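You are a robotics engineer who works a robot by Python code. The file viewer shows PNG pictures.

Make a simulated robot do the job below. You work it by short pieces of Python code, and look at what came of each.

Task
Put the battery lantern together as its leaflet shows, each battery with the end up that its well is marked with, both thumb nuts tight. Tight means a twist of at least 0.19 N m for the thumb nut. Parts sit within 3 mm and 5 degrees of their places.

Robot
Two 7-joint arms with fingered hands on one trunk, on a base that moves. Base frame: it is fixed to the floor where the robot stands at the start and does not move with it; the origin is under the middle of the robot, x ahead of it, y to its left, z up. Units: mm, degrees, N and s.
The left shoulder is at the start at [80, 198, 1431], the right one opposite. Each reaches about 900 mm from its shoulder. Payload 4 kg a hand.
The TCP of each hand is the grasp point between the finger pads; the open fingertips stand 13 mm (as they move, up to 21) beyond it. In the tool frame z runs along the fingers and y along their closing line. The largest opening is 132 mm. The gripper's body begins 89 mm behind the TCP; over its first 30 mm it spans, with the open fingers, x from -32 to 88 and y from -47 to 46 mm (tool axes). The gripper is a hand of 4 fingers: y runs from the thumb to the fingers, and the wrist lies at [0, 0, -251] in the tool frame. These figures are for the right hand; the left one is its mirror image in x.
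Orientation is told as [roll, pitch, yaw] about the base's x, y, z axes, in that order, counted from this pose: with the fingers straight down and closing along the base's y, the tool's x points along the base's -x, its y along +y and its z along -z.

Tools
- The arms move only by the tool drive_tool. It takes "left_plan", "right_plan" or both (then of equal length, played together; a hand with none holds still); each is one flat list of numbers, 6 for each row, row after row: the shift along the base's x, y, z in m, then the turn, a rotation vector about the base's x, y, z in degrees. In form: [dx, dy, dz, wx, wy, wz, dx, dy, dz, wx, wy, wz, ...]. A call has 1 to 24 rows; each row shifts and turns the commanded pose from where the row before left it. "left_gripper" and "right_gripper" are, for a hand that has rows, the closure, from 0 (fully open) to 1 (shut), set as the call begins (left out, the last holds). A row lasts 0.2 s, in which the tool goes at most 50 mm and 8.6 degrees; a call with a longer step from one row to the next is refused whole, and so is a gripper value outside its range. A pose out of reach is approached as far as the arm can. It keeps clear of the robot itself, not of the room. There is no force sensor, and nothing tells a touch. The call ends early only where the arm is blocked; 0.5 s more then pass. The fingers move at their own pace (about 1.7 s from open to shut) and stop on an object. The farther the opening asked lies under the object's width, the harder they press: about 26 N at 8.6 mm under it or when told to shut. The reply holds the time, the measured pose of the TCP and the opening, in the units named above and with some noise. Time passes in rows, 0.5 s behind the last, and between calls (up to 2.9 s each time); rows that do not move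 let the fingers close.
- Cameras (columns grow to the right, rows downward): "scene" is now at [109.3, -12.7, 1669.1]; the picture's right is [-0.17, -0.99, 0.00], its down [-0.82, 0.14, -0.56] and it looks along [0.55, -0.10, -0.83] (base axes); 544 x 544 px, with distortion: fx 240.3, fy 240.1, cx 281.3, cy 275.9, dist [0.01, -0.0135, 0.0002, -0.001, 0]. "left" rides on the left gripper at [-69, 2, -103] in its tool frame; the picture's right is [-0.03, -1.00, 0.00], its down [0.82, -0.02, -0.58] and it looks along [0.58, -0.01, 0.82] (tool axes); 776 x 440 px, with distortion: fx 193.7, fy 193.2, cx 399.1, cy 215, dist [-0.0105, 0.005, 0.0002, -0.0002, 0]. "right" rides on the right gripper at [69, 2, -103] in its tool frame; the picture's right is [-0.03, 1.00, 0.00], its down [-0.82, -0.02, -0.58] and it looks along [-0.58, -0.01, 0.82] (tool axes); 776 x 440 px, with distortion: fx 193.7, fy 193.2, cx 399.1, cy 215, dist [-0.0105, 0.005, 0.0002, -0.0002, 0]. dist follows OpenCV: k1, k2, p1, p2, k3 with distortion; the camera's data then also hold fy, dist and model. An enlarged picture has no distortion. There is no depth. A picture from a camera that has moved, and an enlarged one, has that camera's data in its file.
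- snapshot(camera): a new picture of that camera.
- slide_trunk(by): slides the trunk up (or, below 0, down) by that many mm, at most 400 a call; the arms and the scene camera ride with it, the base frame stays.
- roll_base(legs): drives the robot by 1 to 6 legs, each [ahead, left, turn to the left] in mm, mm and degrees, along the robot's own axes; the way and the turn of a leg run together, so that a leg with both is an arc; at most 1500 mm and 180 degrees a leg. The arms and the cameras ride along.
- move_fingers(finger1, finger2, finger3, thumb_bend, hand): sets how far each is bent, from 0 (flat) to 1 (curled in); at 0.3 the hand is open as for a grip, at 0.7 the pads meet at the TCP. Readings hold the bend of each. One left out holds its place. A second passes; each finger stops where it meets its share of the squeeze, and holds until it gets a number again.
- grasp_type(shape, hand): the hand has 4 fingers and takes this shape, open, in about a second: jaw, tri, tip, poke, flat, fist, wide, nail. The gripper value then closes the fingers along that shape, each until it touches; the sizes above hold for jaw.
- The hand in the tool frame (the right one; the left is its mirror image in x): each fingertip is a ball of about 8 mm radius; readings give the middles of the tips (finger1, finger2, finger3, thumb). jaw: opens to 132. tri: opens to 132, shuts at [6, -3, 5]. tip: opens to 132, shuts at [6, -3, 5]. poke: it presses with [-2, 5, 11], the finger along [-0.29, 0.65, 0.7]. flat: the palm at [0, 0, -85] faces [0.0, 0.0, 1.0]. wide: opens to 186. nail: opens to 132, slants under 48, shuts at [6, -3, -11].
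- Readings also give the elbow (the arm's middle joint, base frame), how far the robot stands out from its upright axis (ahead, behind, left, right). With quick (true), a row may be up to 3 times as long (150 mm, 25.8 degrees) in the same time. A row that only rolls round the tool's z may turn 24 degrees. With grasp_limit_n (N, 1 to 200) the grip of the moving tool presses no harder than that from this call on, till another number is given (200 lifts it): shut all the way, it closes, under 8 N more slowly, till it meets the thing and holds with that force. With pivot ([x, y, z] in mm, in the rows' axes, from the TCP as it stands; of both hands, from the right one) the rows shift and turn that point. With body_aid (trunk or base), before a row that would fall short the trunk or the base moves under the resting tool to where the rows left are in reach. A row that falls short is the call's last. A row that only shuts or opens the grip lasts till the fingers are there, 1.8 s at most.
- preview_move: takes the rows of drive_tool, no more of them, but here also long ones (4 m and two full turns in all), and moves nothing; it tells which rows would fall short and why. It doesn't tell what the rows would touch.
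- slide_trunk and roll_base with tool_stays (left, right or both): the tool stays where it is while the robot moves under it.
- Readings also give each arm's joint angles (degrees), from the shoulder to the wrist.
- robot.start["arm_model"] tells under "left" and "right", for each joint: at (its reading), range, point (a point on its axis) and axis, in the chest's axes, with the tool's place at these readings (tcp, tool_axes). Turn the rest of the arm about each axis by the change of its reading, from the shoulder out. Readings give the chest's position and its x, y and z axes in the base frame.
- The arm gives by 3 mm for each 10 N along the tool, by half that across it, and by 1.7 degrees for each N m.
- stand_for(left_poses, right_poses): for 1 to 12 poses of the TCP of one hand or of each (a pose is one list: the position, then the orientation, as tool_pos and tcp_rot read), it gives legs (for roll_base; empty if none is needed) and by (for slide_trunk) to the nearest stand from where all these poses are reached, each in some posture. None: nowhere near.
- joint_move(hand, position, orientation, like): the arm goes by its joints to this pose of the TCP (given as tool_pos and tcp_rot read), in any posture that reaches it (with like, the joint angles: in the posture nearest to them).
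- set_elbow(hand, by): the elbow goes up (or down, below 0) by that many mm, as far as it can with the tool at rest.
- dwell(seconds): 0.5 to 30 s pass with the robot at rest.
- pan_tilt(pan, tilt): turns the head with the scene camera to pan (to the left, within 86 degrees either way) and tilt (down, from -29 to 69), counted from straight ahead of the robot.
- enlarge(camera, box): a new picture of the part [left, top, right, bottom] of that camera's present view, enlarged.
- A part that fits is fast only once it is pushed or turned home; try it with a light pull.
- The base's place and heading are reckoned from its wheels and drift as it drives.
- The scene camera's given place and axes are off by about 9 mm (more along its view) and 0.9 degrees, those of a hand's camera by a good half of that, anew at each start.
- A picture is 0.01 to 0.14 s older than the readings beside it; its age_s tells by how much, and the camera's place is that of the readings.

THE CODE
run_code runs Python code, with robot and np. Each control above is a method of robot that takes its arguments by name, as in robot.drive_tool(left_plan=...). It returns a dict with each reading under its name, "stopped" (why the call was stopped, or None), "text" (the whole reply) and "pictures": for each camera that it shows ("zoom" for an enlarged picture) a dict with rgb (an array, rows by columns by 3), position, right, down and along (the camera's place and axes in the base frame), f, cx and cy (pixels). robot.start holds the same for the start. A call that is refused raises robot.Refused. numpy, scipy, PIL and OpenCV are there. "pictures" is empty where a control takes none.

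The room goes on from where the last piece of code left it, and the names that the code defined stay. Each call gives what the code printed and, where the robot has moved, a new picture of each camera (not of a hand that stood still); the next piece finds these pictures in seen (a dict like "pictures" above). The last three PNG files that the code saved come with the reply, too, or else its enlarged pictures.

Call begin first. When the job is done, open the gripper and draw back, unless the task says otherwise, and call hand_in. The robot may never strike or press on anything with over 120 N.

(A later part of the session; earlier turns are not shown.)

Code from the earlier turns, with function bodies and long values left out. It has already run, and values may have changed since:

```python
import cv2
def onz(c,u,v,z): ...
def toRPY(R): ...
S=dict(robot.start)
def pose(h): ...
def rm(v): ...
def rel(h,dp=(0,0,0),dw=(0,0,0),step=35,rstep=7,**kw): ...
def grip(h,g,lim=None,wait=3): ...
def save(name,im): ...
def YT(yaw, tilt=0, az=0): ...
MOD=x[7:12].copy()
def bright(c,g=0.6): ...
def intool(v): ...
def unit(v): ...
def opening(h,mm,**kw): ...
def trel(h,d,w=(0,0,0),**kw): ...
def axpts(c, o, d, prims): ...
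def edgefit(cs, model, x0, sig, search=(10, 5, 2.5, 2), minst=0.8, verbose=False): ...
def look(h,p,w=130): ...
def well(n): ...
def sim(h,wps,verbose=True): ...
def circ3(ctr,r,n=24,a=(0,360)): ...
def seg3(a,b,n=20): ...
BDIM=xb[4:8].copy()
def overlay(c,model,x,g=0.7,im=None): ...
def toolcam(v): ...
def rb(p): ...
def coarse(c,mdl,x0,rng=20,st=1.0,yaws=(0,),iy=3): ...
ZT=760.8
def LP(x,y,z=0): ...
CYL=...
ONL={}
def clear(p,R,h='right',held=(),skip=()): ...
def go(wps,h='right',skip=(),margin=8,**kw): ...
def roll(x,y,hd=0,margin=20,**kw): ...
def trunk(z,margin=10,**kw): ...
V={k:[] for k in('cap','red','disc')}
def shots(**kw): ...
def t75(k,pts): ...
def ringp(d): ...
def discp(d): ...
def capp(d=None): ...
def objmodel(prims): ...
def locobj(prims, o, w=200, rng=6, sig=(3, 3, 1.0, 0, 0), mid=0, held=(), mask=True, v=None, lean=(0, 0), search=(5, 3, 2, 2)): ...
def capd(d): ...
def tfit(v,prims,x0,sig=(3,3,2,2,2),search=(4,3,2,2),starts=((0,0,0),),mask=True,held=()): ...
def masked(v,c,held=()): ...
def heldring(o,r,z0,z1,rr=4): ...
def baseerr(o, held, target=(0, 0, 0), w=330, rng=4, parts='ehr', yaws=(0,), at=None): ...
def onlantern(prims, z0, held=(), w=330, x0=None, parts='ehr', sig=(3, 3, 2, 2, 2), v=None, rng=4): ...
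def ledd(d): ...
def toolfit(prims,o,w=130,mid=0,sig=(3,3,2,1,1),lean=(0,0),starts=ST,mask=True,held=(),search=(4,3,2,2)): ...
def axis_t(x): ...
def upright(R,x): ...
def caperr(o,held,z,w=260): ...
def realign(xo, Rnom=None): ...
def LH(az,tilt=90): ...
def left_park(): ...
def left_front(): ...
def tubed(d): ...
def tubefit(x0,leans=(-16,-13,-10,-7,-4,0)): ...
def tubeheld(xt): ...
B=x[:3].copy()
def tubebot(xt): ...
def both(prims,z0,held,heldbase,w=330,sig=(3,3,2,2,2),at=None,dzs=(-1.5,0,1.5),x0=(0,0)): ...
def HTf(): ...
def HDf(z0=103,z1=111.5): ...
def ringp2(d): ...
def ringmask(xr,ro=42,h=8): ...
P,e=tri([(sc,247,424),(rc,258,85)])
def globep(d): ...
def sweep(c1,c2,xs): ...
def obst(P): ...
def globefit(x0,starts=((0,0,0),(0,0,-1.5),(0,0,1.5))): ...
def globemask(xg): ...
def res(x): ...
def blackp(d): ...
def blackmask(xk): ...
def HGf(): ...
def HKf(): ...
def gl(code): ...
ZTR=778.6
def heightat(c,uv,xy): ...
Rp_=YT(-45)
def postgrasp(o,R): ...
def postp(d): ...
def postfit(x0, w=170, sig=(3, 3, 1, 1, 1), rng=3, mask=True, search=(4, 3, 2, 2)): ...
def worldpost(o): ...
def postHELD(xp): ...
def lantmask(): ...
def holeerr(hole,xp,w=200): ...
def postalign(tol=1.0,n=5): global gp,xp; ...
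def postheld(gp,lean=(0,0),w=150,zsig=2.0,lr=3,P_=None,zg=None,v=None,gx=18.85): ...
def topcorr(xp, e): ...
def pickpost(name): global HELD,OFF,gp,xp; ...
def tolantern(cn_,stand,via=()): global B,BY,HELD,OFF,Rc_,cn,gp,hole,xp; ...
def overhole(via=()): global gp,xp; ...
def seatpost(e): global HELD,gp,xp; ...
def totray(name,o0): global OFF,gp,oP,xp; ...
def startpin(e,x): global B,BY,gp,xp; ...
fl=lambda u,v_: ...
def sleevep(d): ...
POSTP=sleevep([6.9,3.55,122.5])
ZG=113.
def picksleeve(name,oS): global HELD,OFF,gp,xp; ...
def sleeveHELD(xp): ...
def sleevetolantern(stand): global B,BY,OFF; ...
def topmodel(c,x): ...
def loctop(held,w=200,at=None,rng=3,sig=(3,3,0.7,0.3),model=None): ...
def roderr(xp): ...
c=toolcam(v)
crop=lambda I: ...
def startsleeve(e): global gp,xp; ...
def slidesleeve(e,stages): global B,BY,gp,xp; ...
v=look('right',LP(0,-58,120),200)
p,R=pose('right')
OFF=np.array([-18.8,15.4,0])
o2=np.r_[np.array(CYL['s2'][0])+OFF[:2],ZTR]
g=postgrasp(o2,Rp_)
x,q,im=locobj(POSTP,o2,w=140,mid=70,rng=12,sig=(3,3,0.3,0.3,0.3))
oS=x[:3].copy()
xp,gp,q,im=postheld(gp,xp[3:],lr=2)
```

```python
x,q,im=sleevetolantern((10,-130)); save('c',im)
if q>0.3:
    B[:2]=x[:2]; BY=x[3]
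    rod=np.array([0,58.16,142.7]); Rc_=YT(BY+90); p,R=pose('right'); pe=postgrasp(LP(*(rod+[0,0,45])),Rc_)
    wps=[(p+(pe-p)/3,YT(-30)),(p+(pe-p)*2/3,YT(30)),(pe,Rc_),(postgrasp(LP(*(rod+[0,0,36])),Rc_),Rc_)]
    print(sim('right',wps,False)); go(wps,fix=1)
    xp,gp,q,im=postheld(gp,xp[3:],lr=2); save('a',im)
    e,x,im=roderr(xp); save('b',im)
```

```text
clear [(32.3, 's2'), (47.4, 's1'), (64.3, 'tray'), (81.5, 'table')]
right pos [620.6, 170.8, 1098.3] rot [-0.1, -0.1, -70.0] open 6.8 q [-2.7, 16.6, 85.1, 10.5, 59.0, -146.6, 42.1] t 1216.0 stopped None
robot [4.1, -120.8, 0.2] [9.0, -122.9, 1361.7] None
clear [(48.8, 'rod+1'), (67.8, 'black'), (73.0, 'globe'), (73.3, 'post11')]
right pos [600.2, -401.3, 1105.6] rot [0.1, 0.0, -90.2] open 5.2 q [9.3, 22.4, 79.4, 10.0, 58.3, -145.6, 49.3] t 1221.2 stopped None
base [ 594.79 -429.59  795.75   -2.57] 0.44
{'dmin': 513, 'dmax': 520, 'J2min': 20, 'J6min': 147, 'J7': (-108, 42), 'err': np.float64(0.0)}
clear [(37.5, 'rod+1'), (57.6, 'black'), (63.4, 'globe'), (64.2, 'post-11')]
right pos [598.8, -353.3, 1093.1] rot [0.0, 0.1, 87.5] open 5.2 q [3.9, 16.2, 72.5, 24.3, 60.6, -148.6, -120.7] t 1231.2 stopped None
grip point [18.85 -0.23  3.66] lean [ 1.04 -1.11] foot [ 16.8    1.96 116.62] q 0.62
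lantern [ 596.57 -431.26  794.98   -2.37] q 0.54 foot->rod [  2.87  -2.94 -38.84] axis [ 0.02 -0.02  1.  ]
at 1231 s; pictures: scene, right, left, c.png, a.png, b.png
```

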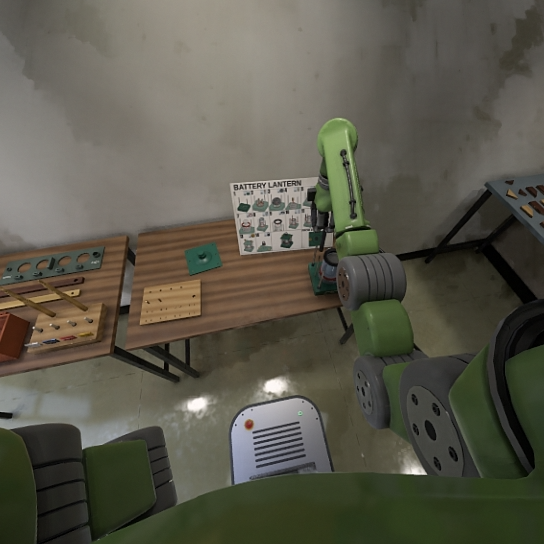

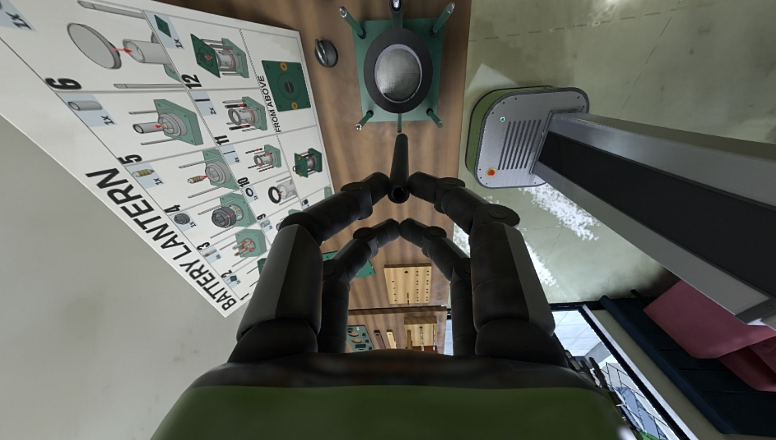

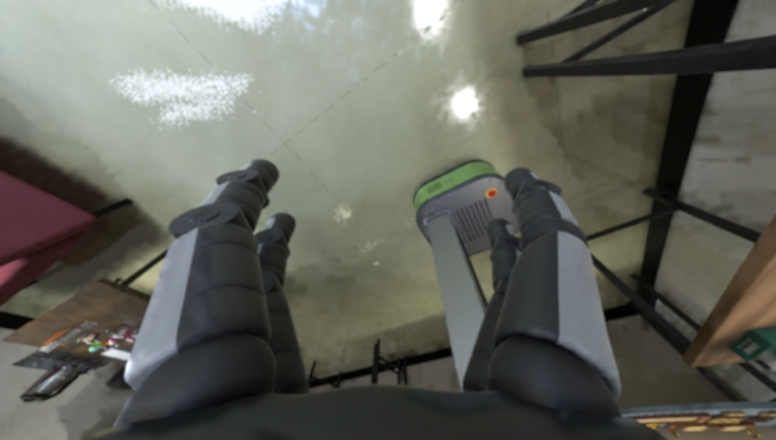

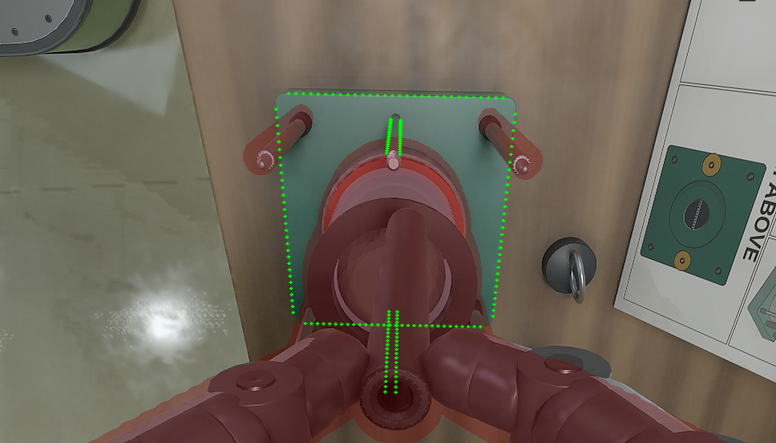

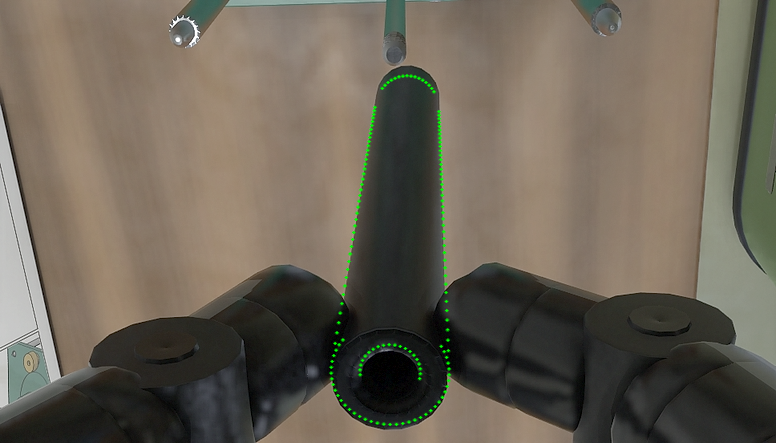

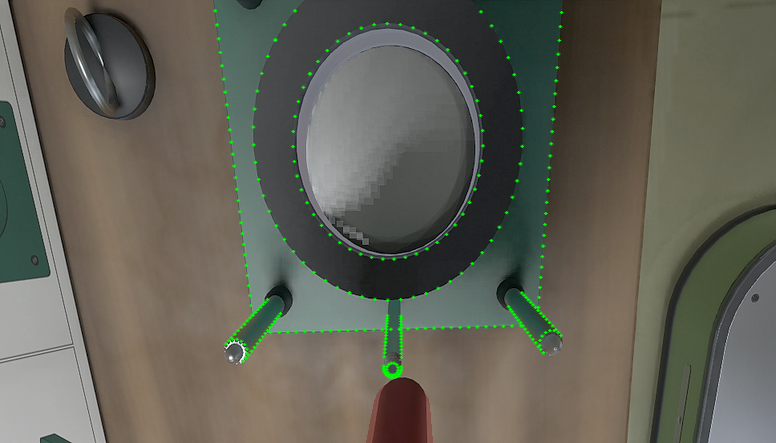

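```python
def postheld(gp,lean=(0,0),w=150,zsig=2.0,lr=3,P_=None,zg=None,v=None,gx=18.85):
    P_=POSTP if P_ is None else P_; zg=ZG if zg is None else zg
    p,R=pose('right'); gp=np.array([gx,gp[1],gp[2]-(gx-gp[0])*2 if abs(gx-gp[0])<1 else gp[2]])
    if v is None: v=look('right',p+R@(gp+[0,0,28]),w)
    c=intool(v)
    def mdl(c,x):
        a=axis_t(x); return axpts(c,x[:3]-zg*a,a,P_)
    def mfoot(c,x): return axpts(c,x[:3],unit(gp-x[:3]),[pr[:5]+(50,) if pr[0]=='c' else pr for pr in P_ if pr[1]<3.5]+[('s',24,70,P_[0][3],10)])
    f=coarse(c,mfoot,gp-zg*axis_t(np.r_[0,0,0,lean]),lr*2,0.3); a=unit(gp-f); out=[]
    for dz in(0,-1,-2,1):
      for dl in (0,-0.6,0.6):
        x=np.r_[gp+[0,0,dz],np.degrees(a[0]/-a[2])+dl,np.degrees(a[1]/-a[2])]
        out.append(edgefit([c],mdl,x,(0,1,zsig,1,1),search=(3,2,2)))
    x,q=max(out,key=lambda t:t[1]); foot=np.r_[x[:3]-zg*axis_t(x),x[3:]]
    print('grip point',x[:3],'lean',x[3:],'foot',foot[:3],'q %.2f'%q); return foot,x[:3],q,overlay(c,mdl,x,0.7)
xp,gp,q,im=postheld(np.array([18.85,-0.2,2.5]),(0,-1),lr=2); save('a',im); print(S['right_fingertips'])
e,x,im=roderr(xp)
```

```text
grip point [18.85 -0.12  2.56] lean [-0.13 -1.18] foot [ 19.1    2.2  115.54] q 0.63
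[[18.1, 13.3, 5.5], [-17.9, 6.0, 5.2], [-18.3, -6.2, 4.2], [19.1, -13.0, 5.7]]
lantern [ 596.56 -431.26  794.99   -2.37] q 0.52 foot->rod [  3.21  -0.66 -39.91] axis [0.02 0.   1.  ]
at 1231 s; pictures: a.png
```

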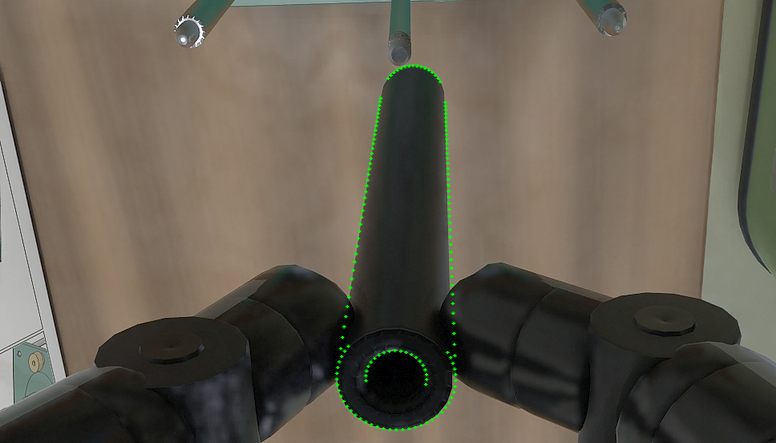

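```python
B[:2]=x[:2]; BY=x[3]
e,ok=startsleeve(e+[0,0,2.5]); print(ok)
```

```text
grip point [18.85 -0.09  2.08] lean [ 0.8  -0.95] foot [ 17.27   1.79 115.06] q 0.63
lantern [ 596.19 -431.39  794.     -2.35] q 0.50 foot->rod [-0.67 -2.5  -7.37] axis [ 0.02 -0.01  1.  ]
grip point [18.85 -0.1   2.26] lean [ 1.11 -0.96] foot [ 16.67   1.79 115.22] q 0.63
lantern [ 596.8  -431.98  794.44   -2.36] q 0.49 foot->rod [-0.18 -1.09 -6.88] axis [ 0.02 -0.02  1.  ]
grip point [18.85 -0.08  2.25] lean [ 0.86 -0.97] foot [ 17.16   1.84 115.22] q 0.65
lantern [ 596.48 -431.14  794.66   -2.34] q 0.49 foot->rod [-0.05  0.14 -6.85] axis [ 0.02 -0.01  1.  ]
grip point [18.85 -0.09  2.21] lean [ 0.96 -0.93] foot [ 16.96   1.75 115.18] q 0.65
lantern [ 597.19 -431.01  794.63   -2.33] q 0.48 foot->rod [-0.38 -0.02  4.78] axis [ 0.02 -0.02  1.  ]
True
at 1235 s; pictures: scene, right, a.png, b.png
```

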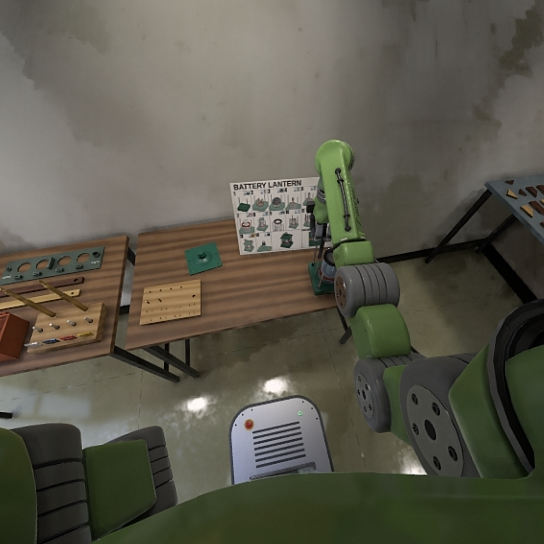

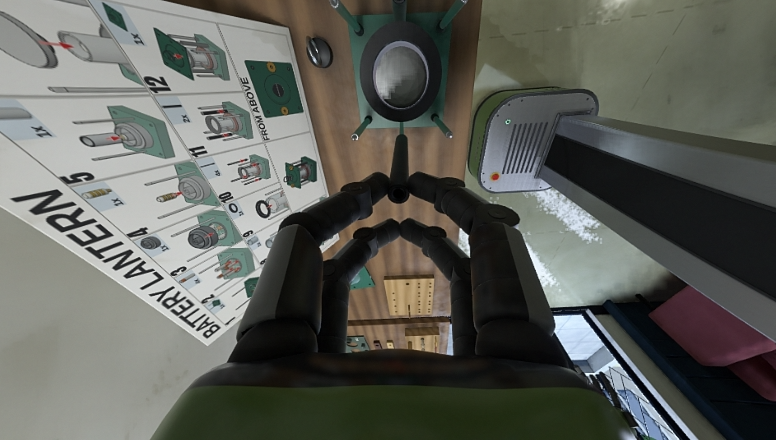

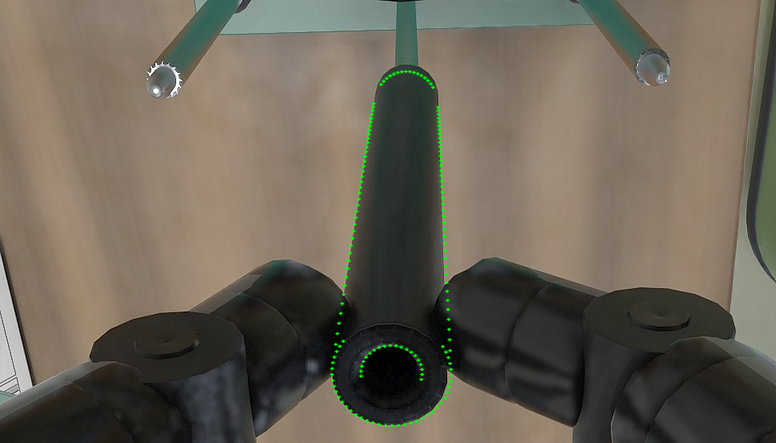

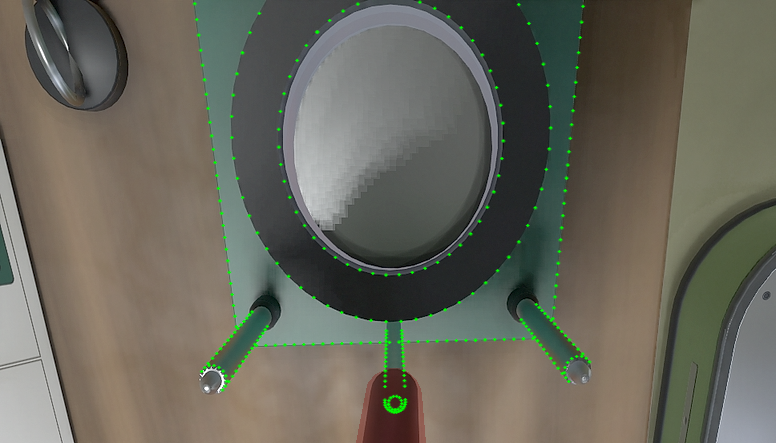

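```python
postheld.__defaults__=postheld.__defaults__[:-1]+(17.7,)
xp,gp,q,im=postheld(np.array([17.7,-0.1,4.5]),(-0.3,-0.9),lr=0.6); e,x,im2=roderr(xp); save('c',im)
e=slidesleeve(e,[14,35,65])
```

```text
grip point [17.7  -0.32  4.36] lean [-0.09 -1.15] foot [ 17.87   1.94 117.34] q 0.87
lantern [ 597.19 -431.01  794.6    -2.33] q 0.47 foot->rod [-0.15  0.88  6.91] axis [0.02 0.   1.  ]
top corr [-2.43  0.61]
grip point [17.7  -0.36  4.29] lean [-0.13 -0.03] foot [ 17.96  -0.31 117.29] q 0.88
lantern [ 596.74 -431.01  794.44   -2.36] q 0.44 foot->rod [ 0.73  0.77 14.17]
top corr [0.66 0.12]
grip point [17.7  -0.29  3.95] lean [-0.24 -0.74] foot [ 18.17   1.18 116.93] q 0.85
lantern [ 596.33 -430.86  794.06   -2.34] q 0.42 foot->rod [ 0.68  0.86 33.26]
top corr [-0.81  0.25]
grip point [17.7  -0.24  3.69] lean [ 0.37 -0.34] foot [ 16.96   0.42 116.69] q 0.80
lantern [ 596.94 -430.25  794.2    -2.33] q 0.37 foot->rod [ 0.68  0.7  64.86]
at 1240 s; pictures: scene, right, c.png, a.png, b.png
```

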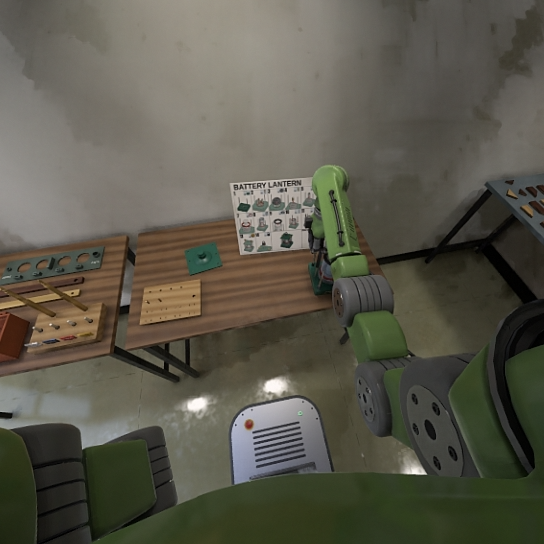

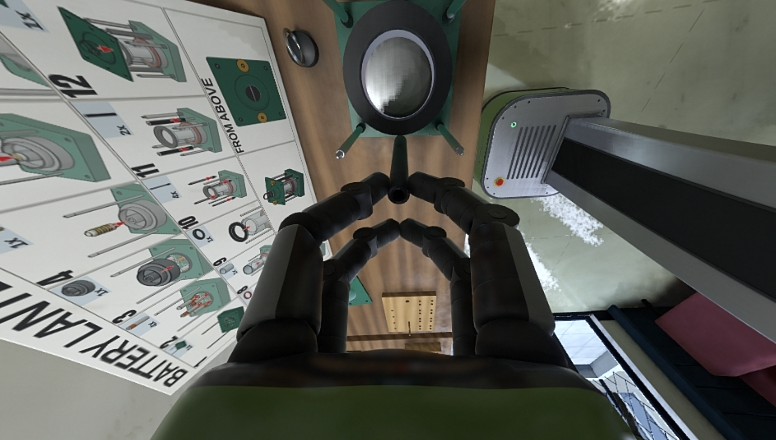

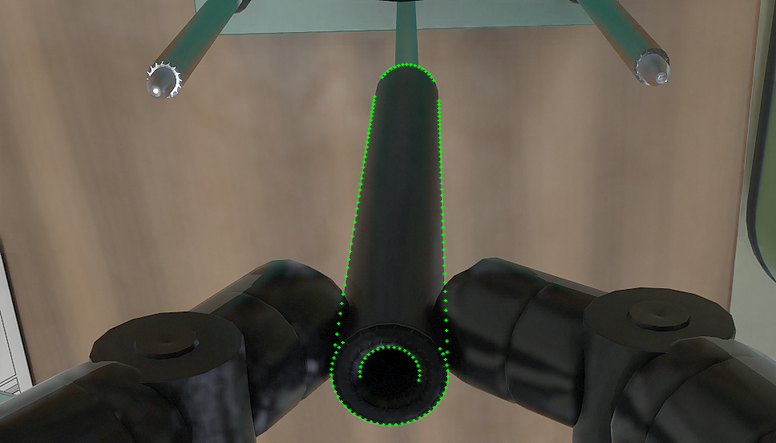

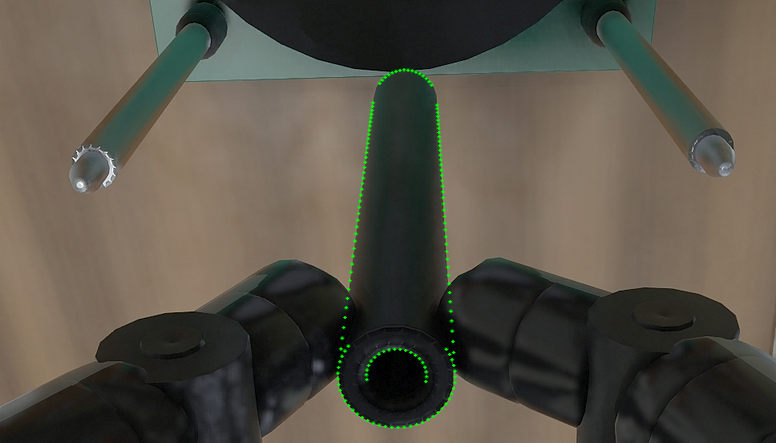

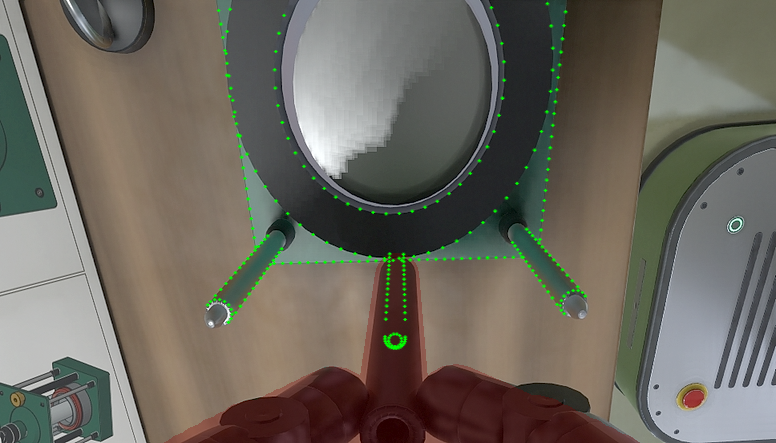

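```python
e=slidesleeve(e,[95,120,137])
if e[2]>134:
    rel('right',[0,0,-(142.7-e[2])],step=2)
    p,R=pose('right'); print(p[2]-B[2], clear(p,R)[:4])
    opening('right',20); HELD=[]
    ONL['sleeve1']=(0,58.16,7,123)
    rel('right',[0,0,50],step=10)
    v=look('right',LP(0,58,120),200); save('b',bright(v,0.7))
```

```text
top corr [0.03 1.26]
grip point [17.7  -0.46  4.13] lean [-0.    0.03] foot [ 17.7   -0.52 117.13] q 0.79
lantern [ 597.   -431.3   796.13   -2.32] q 0.32 foot->rod [ 0.02  0.33 96.6 ]
top corr [ 0.07 -0.07]
grip point [17.7  -0.31  3.  ] lean [ 0.32 -0.08] foot [ 17.07  -0.15 116.  ] q 0.63
lantern [ 596.22 -430.    795.21   -2.28] q 0.28 foot->rod [  0.22   0.38 118.45]
top corr [0.07 0.62]
grip point [17.7  -0.05  3.17] lean [1.08 0.01] foot [ 15.56  -0.07 116.15] q 0.55
lantern [ 596.58 -431.08  795.44   -2.34] q 0.27 foot->rod [ -0.01  -1.21 136.81]
118.20000000000005 [(-0.0, 'rod+1'), (8.7, 'black'), (9.6, 'post11'), (9.7, 'post-11')]
open 21.0 tips [[18.2, 18.1, 4.6], [-18.2, 17.9, 5.6], [-17.8, -18.7, 5.0], [17.9, -17.9, 5.6]] [0.64, 0.64, 0.64, 0.63]
at 1250 s; pictures: scene, right, a.png, b.png
```

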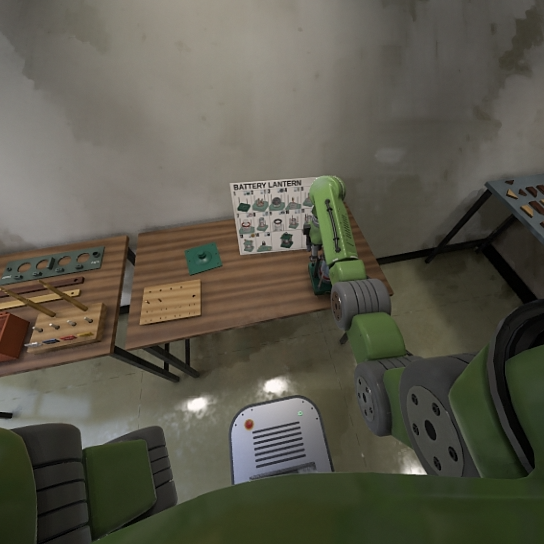

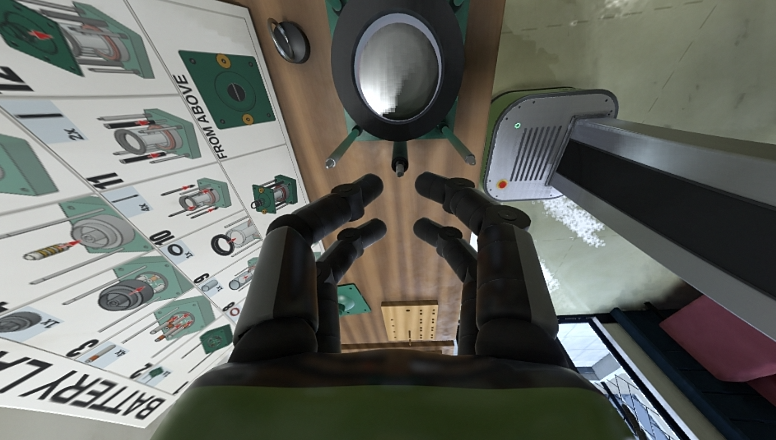

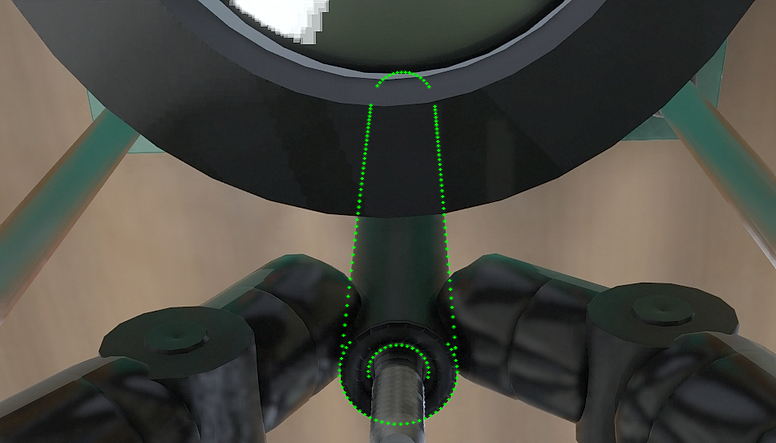

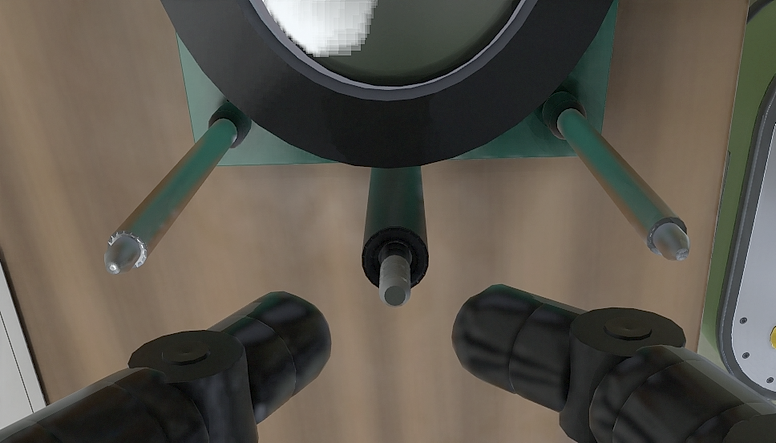

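```python
postheld.__defaults__=postheld.__defaults__[:-1]+(18.85,)
p,R=pose('right')
go([(p*[1,1,0]+[0,0,1000],R),([600,-330,1000],YT(30)),([595,-310,990],YT(-30)),([590,-300,980],YT(-80))],step=30,rstep=8)
roll(170,200); OFF=np.array([-12,10,0.])
trunk(1280)
go([([780,70,900],YT(-85))])
V['top2']=[]; shots(top2=([800,85,775],330)); save('a',V['top2'][0]['rgb'])
print(BDIM, MOD)
```

```text
clear [(20.6, 'rod+1'), (36.6, 'sleeve1'), (37.6, 'post11'), (38.6, 'post-11')]
right pos [588.8, -301.4, 979.7] rot [0.0, 0.0, -80.0] open 21.0 q [-1.9, 7.7, 76.3, 14.9, 42.2, -122.3, 34.2] t 1257.6 stopped None
robot [168.2, 197.9, 0.1] [170.7, 201.1, 1368.7] None
chest [169.6, 198.9, 1281.9] None
clear [(68.9, 'top'), (104.1, 'leaflet'), (118.1, 'table'), (120.2, 'tray')]
right pos [781.3, 68.3, 899.0] rot [0.0, 0.2, -85.0] open 21.0 q [-6.8, 19.7, 66.5, 13.0, 43.0, -123.1, 44.9] t 1263.6 stopped None
[69.98  9.1  58.16  2.84] [ 6.63 19.04 55.2   0.19  0.19]
at 1264 s; pictures: scene, right, left, a.png
```

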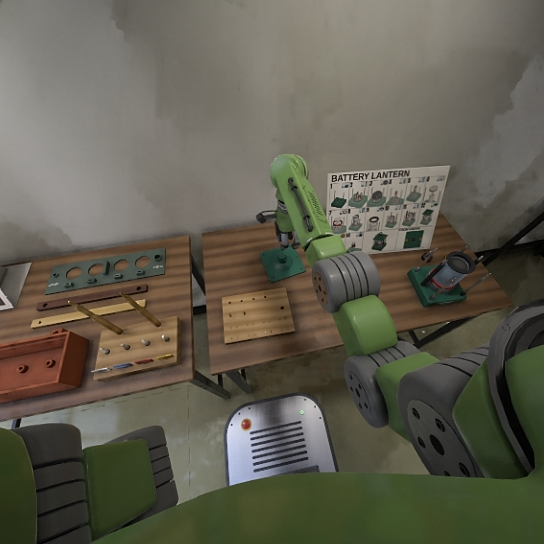

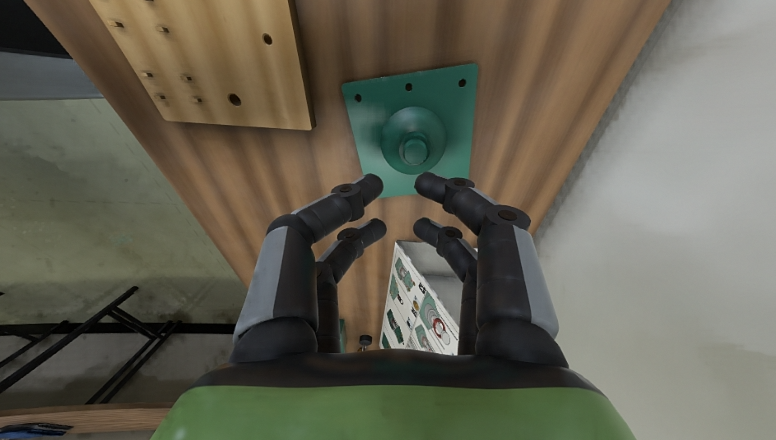

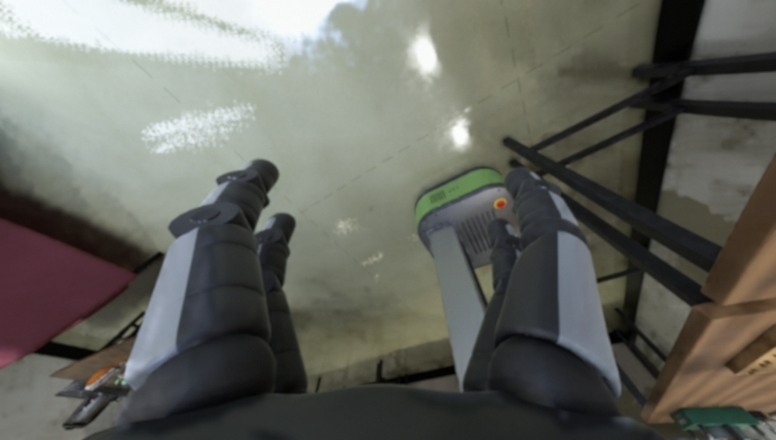

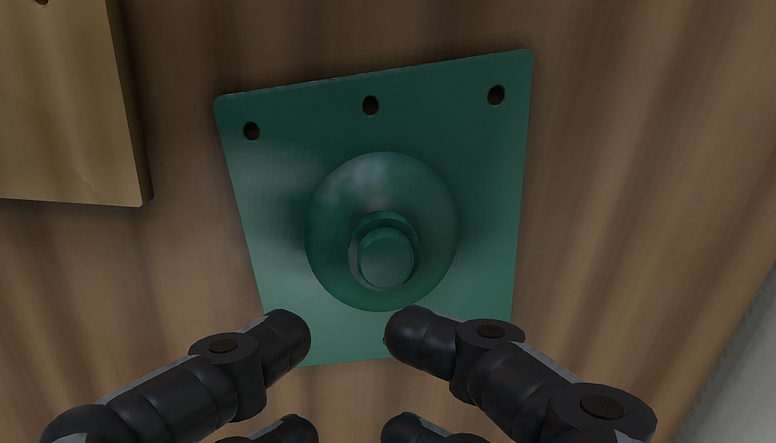

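```python
opening('right',70)
go([([790,140,890],YT(-88,15,-88)),([790,200,805],YT(-88,38,-88))])
shots(top2=([792,80,780],260)); save('a',bright(V['top2'][1],0.7)[::-1,::-1])
c=toolcam(V['top2'][0]); P=np.array([onz(c,*uv,ZT+5) for uv in[(251,131),(371,105),(496,95)]]); print(P, np.linalg.norm(P[0]-P[2]))
u_=unit(P[2]-P[0]); yawP=np.degrees(np.arctan2(u_[1],u_[0])); oPl=(P[0]+P[2])/2-55.2*np.array([-u_[1],u_[0],0]); print(yawP,oPl)
```

```text
open 68.7 tips [[17.1, 42.0, 5.2], [-17.9, 42.2, 4.4], [-17.5, -41.7, 5.2], [18.4, -41.6, 4.6]] [0.49, 0.49, 0.49, 0.49]
clear [(5.1, 'top'), (20.7, 'table'), (50.9, 'tray'), (77.6, 'lstuff')]
Traceback (most recent call last):
  File "code241", line 2, in <module>
    go([([790,140,890],YT(-88,15,-88)),([790,200,805],YT(-88,38,-88))])
    ~~^^^^^^^^^^^^^^^^^^^^^^^^^^^^^^^^^^^^^^^^^^^^^^^^^^^^^^^^^^^^^^^^^
  File "code83", line 53, in go
    if c[0][0]<margin: raise Exception('too close')
                       ^^^^^^^^^^^^^^^^^^^^^^^^^^^^
Exception: too close
at 1265 s; pictures: scene, right
```

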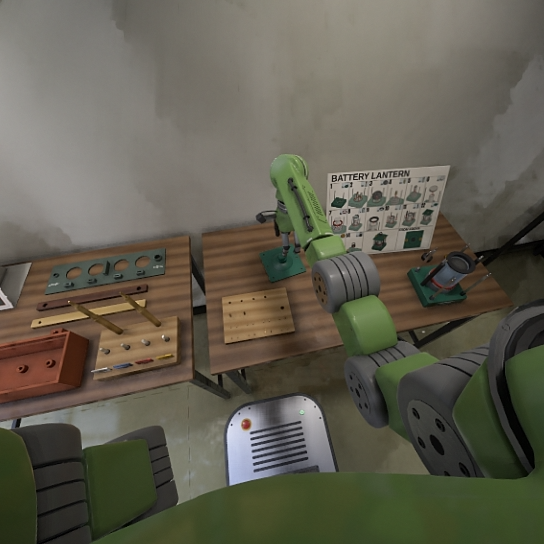

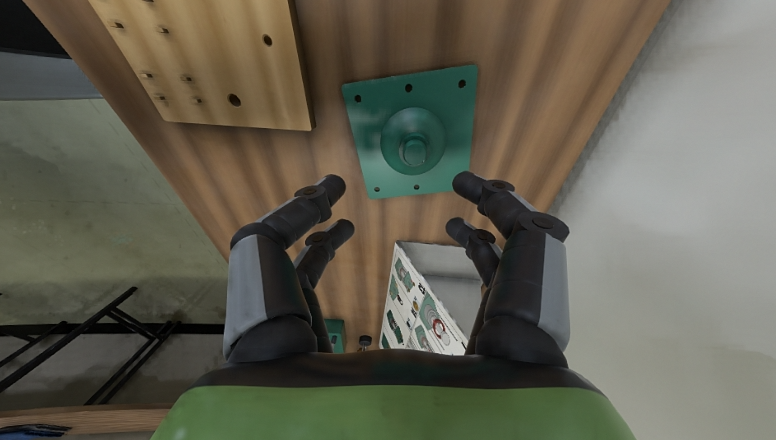

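```python
c=toolcam(V['top2'][0]); P=np.array([onz(c,*uv,ZT+5) for uv in[(251,131),(371,105),(496,95)]]); print(P, np.linalg.norm(P[0]-P[2]))
u_=unit(P[2]-P[0]); yawP=np.degrees(np.arctan2(u_[1],u_[0])); oPl=(P[0]+P[2])/2-55.2*np.array([-u_[1],u_[0],0]); print(yawP,oPl)
shots(top2=(oPl,300))
go([([790,150,890],YT(-88,15,-88)),([790,215,805],YT(-88,38,-88))])
shots(top2=(oPl+[0,0,15],230)); save('a',bright(V['top2'][2],0.7)[::-1,::-1])
```

```text
[[732.01 123.57 765.8 ]
 [785.8  136.92 765.8 ]
 [840.1  144.04 765.8 ]] 110.0208991077101
10.724808041630627 [796.33  79.57 765.8 ]
clear [(15.9, 'top'), (20.7, 'table'), (50.4, 'tray'), (62.6, 'lstuff')]
right hand would fall short: row 2 (row 2: the arm is stretched; short by 48.0 mm and 11.0 degrees; the last pose is in reach with the trunk moved by -250.0 mm; with body_aid the robot looks for a place from which the rows are in reach)
right fingertips at the last pose, as now bent (base frame): [[831.0, 229.0, 790.0], [832.0, 200.0, 812.0], [748.0, 197.0, 812.0], [747.0, 226.0, 790.0]]
Traceback (most recent call last):
  File "code242", line 4, in <module>
    go([([790,150,890],YT(-88,15,-88)),([790,215,805],YT(-88,38,-88))])
    ~~^^^^^^^^^^^^^^^^^^^^^^^^^^^^^^^^^^^^^^^^^^^^^^^^^^^^^^^^^^^^^^^^^
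  File "code83", line 55, in go
    return path(h,wps,**kw)
  File "code50", line 21, in path
    return _path(h,wps,**kw)
  File "code15", line 8, in path
    if 'every row' not in t: print(t); raise Exception('not in reach')
                                       ^^^^^^^^^^^^^^^^^^^^^^^^^^^^^^^
Exception: not in reach
at 1265 s; pictures: scene, 1868_zoom.png
```

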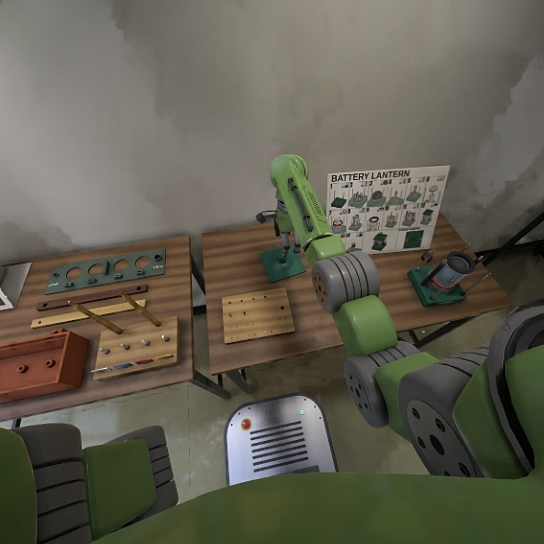

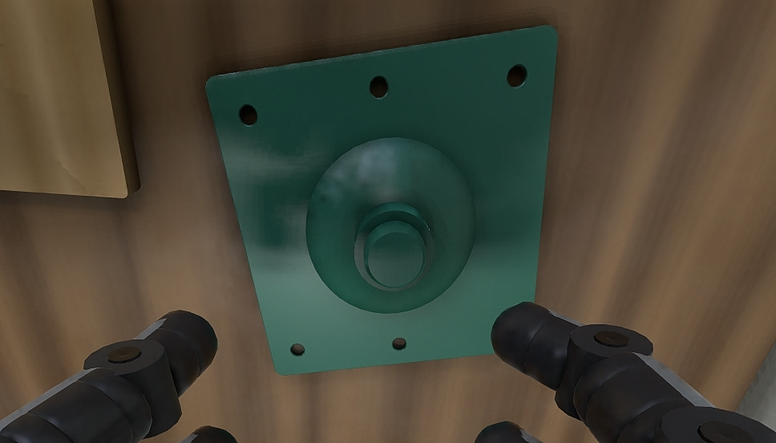

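```python
CYL['top']=(list(oPl[:2]-OFF[:2]),99,768); CYL['boss']=(list(oPl[:2]-OFF[:2]),40,812)
go([([750,40,900],YT(-20)),([720,10,870],YT(40,15,40)),([705,5,806],YT(40,36,40))],rstep=8)
shots(top2=(oPl+[0,0,15],230)); save('a',bright(V['top2'][2],0.7)[::-1,::-1])
shots(top2=(oPl+[0,0,20],130)); save('b',bright(V['top2'][3],0.7)[::-1,::-1])
```

```text
clear [(22.1, 'table'), (35.5, 'top'), (44.1, 'tray'), (58.1, 'boss')]
{'dmin': 436, 'dmax': 544, 'J2min': -21, 'J6min': 97, 'J7': (-115, 36), 'err': np.float64(0.0)}
Traceback (most recent call last):
  File "code243", line 2, in <module>
    go([([750,40,900],YT(-20)),([720,10,870],YT(40,15,40)),([705,5,806],YT(40,36,40))],rstep=8)
    ~~^^^^^^^^^^^^^^^^^^^^^^^^^^^^^^^^^^^^^^^^^^^^^^^^^^^^^^^^^^^^^^^^^^^^^^^^^^^^^^^^^^^^^^^^^
  File "code83", line 55, in go
    return path(h,wps,**kw)
  File "code50", line 20, in path
    if o['dmin']<min(dmin,d0-5): print(o); raise Exception('wrist too near the shoulder')
                                           ^^^^^^^^^^^^^^^^^^^^^^^^^^^^^^^^^^^^^^^^^^^^^^
Exception: wrist too near the shoulder
at 1265 s; pictures: none, as the robot has not moved
```

```python
PD=[70,3.7,4.0]  # half size, corner hole r, mid hole r
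def platepts(hs,rc,rm_):
    L=[]
    for s in(1,-1): L+=[seg3([s*hs,-62,0],[s*hs,62,0],30),seg3([-62,s*hs,0],[62,s*hs,0],30),circ3([0,s*58.16,0],rm_,18)]+[circ3([s*55.2,t*55.2,0],rc,18) for t in(1,-1)]
    return np.vstack([l[0] for l in L]),np.vstack([l[1] for l in L])
def platemodel(c,x):
    P,Tn=platepts(*(x[4:7] if len(x)>4 else PD)); Rz=rm([0,0,x[3]]); return P@Rz.T+x[:3],Tn@Rz.T
views=[V['top'][0],V['top'][1],V['top2'][1]]; XS=[]; ims=[]
for v in views:
    c=toolcam(v); x=coarse(c,platemodel,np.r_[oPl+[6,-4,0],yawP],18,1.0,yaws=(-2,-1,0,1,2))
    x,q=edgefit([c],platemodel,np.r_[x,PD],(3,3,2,1,0.01,0.5,0.5),search=(6,4,3,2)); print(x,q); XS.append(x); ims.append(overlay(c,platemodel,x,0.7))
save('a',ims[0]); save('b',ims[2])
```

```text
[808.34  73.35 766.12   9.11  70.01   3.73   3.77] 0.9692982456140351
[807.06  74.93 765.7    9.13  70.     3.83   3.91] 0.9868421052631579
[796.16  79.17 765.37  10.77  70.     3.69   3.64] 0.9122807017543859
at 1265 s; pictures: a.png, b.png
```

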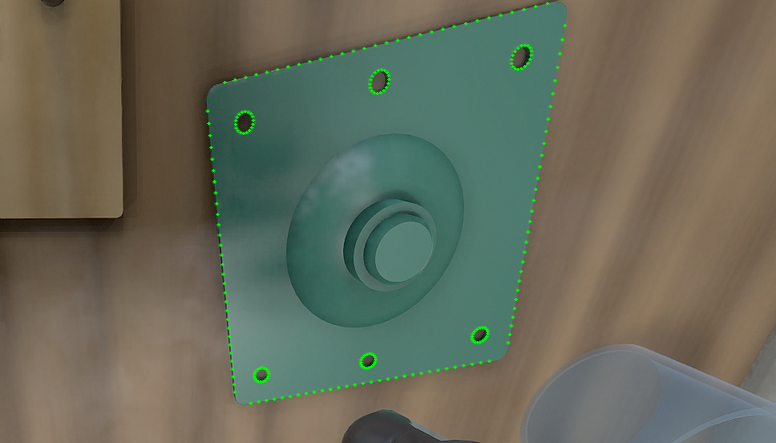

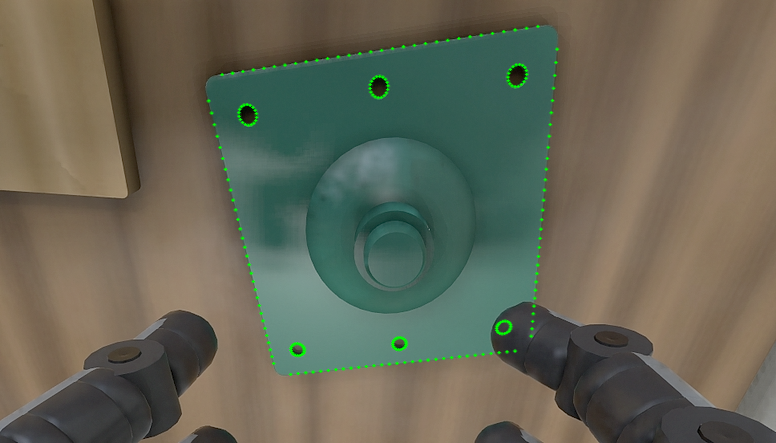

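```python
c=toolcam(views[0]); o=XS[0][:3]
for uv in[(404,251),(394,246),(376,230)]: print(heightat(c,uv,o[:2])-o)
def bossp(d):
    r1,h1,r2,h2,h3,rd=d
    return [('c',h1,r1,-180,180,50),('c',h2,r2,-120,120,40),('c',h2,r1,-70,70,20),('c',h3,r2,-75,75,24),('c',0,rd,-100,100,40)]
cs=[toolcam(v) for v in views]
def bm(c,x): return axpts(c,XS[c['k']][:3],[0,0,1],bossp(x))
cs=[dict(c,k=i) for i,c in enumerate(cs)]
best=[]
for h1 in(28,31,34,37):
  for d2 in(7,9,11):
    for d3 in(10,13):
      x,q=edgefit(cs[:2],bm,[12.5,h1,17,h1-d2,h1-d2-d3,38],[1,2,1,2,2,1],search=(6,4,2)); best.append((q,x))
best.sort(key=lambda t:-t[0]); print(best[:4]); BOSS=best[0][1]
im=overlay(cs[0],bm,BOSS,0.7); save('a',cv2.resize(im[110:350,250:510],None,fx=3,fy=3,interpolation=cv2.INTER_CUBIC))
```

```text
[ 0.14  0.36 38.77]
[ 0.21  0.53 26.99]
[ 1.18  3.2  -0.85]
[(0.7557471264367817, array([13.1 , 30.65, 16.95, 28.39, 12.26, 39.93])), (0.7557471264367817, array([13.1 , 30.82, 16.95, 28.39, 12.36, 39.93])), (0.7557471264367817, array([13.1 , 30.86, 16.95, 28.4 , 12.26, 39.93])), (0.7528735632183908, array([13.1 , 30.66, 16.95, 28.39, 12.35, 39.93]))]
at 1265 s; pictures: a.png
```

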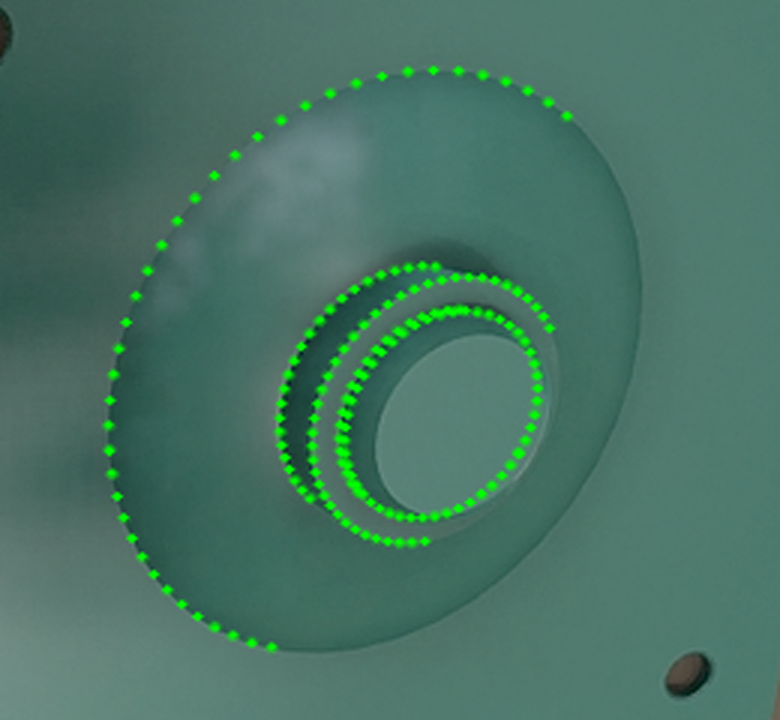

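```python
PD=[70,3.75,3.75]; xPl=XS[2][:4].copy()
def locplate(x0,w=330,rng=3,sig=(3,3,2,1),held=()):
    v=look('right',x0[:3]+pose('right')[1][:,0]*20,w); c=masked(v,toolcam(v),held)
    def mdl(c,x):
        P,Tn=platemodel(c,x); P2,T2=axpts(c,x[:3],[0,0,1],[('c',0,39.93,-90,90,40)]); return np.vstack([P,P2]),np.vstack([Tn,T2])
    x=coarse(c,mdl,x0,rng,0.5); x,q=edgefit([c],mdl,x,sig,search=(4,3,2,2)); p,R=v['tool']
    print('plate',x,'q %.2f'%q,'in tool',R.T@(x[:3]-p),'yaw diff',toRPY(R)[2]+90-x[3]); return x,q,overlay(c,mdl,x,0.7)
Rl=YT(xPl[3]-90)
opening('right',40)
go([(xPl[:3]+[0,0,90],Rl),(xPl[:3]+[0,0,62],Rl)],skip=['boss'],fix=1)
x,q,im=locplate(xPl); save('a',im)
```

```text
open 38.9 tips [[17.7, 28.0, 4.8], [-18.0, 27.4, 6.1], [-18.2, -27.6, 5.3], [17.5, -28.3, 6.0]] [0.58, 0.58, 0.58, 0.58]
clear [(45.0, 'top'), (52.2, 'table'), (85.2, 'tray'), (128.5, 'leaflet')]
right pos [796.1, 79.8, 827.4] rot [-0.1, 0.1, -79.3] open 38.9 q [-7.7, 26.0, 49.1, 14.8, 35.3, -109.2, 32.5] t 1270.0 stopped None
plate [795.33  80.45 766.07  10.71] q 0.68 in tool [ 0.67 -0.52 61.33] yaw diff -0.012650800745412027
at 1270 s; pictures: scene, right, a.png
```

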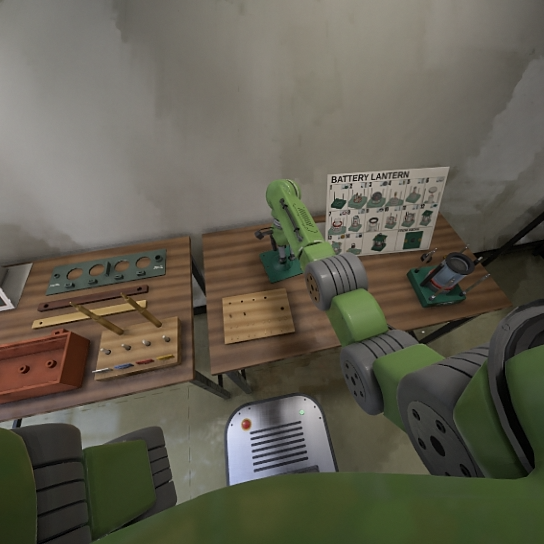

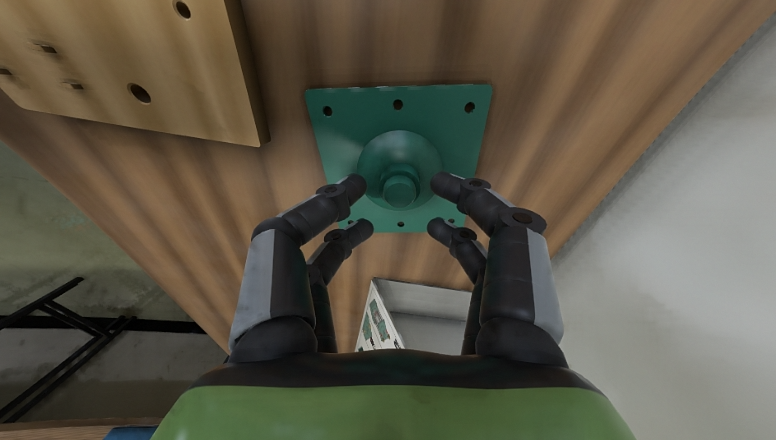

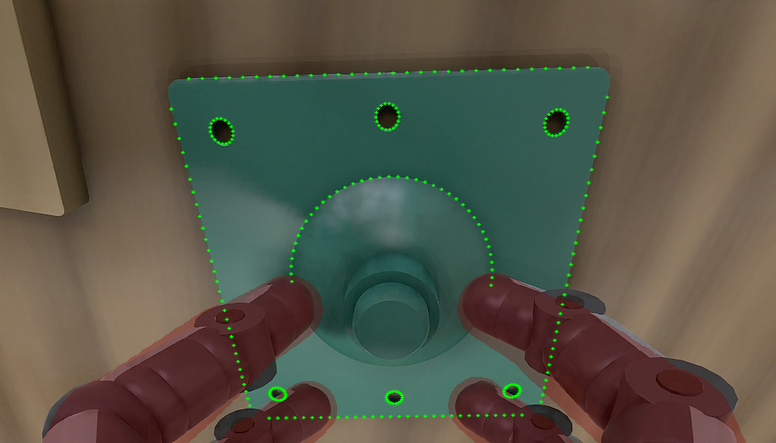

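```python
p,R=pose('right'); t=R.T@(x[:3]-p)
trel('right',[t[0]-0.4,t[1]+0.2,t[2]-25.5],step=8)
opening('right',24,lim=14)
x,q,im=locplate(x,w=380)
grip('right',1.0,lim=14)
x,q,im=locplate(x,w=380)
rel('right',[0,0,10],step=3)
def platetool(x0,w=380,held=(),sig=(2,2,2,1,1,1)):
    # x: centre of the plate's top face in the tool frame, then turns about tool x,y,z
    p,R=pose('right'); v=look('right',p+R@np.array([22,0,x0[2]]),w); c=masked(v,intool(v),held) if False else None
    ct=intool(v); m=masked(v,ct,held)
    def mdl(c,x):
        Rr=rm(x[3:6])@np.array([[0,1,0],[1,0,0],[0,0,-1.]]); P,Tn=platepts(*PD); P2,T2=circ3([0,0,0],39.93,70)
        k=P2[:,1]>0; P=np.vstack([P,P2[k]]); Tn=np.vstack([Tn,T2[k]]); return P@Rr.T+x[:3],Tn@Rr.T
    x=coarse(m,mdl,x0,3,0.4); x,q=edgefit([m],mdl,x,sig,search=(5,3,2,2)); print('plate in tool',x,'q %.2f'%q); return x,q,overlay(m,mdl,x,0.7)
xl,q,im=platetool(np.array([0.4,0,25.5,0,0,0])); save('a',im); print(S['right_fingertips'])
```

```text
open 25.0 tips [[19.0, 20.1, 4.8], [-17.4, 19.4, 5.0], [-18.1, -19.6, 5.9], [17.5, -20.2, 4.5]] [0.63, 0.63, 0.62, 0.62]
plate [796.56  81.42 765.96  10.77] q 0.57 in tool [ 0.27 -1.82 25.14] yaw diff 0.03305073077981291
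open 10.5 tips [[18.1, 10.5, 3.9], [-17.4, 10.5, 3.3], [-17.7, -12.5, 5.5], [19.2, -8.6, 3.2]] [0.69, 0.69, 0.68, 0.67]
plate [795.73  80.13 765.97  10.57] q 0.60 in tool [ 0.89 -1.68 25.83] yaw diff 0.1281873837419525
plate in tool [ 1.34 -2.03 25.74  0.2   0.95  0.14] q 0.56
[[18.1, 10.5, 3.9], [-17.5, 9.1, 4.0], [-17.7, -12.5, 5.5], [19.3, -7.8, 2.7]]
at 1277 s; pictures: scene, right, a.png
```

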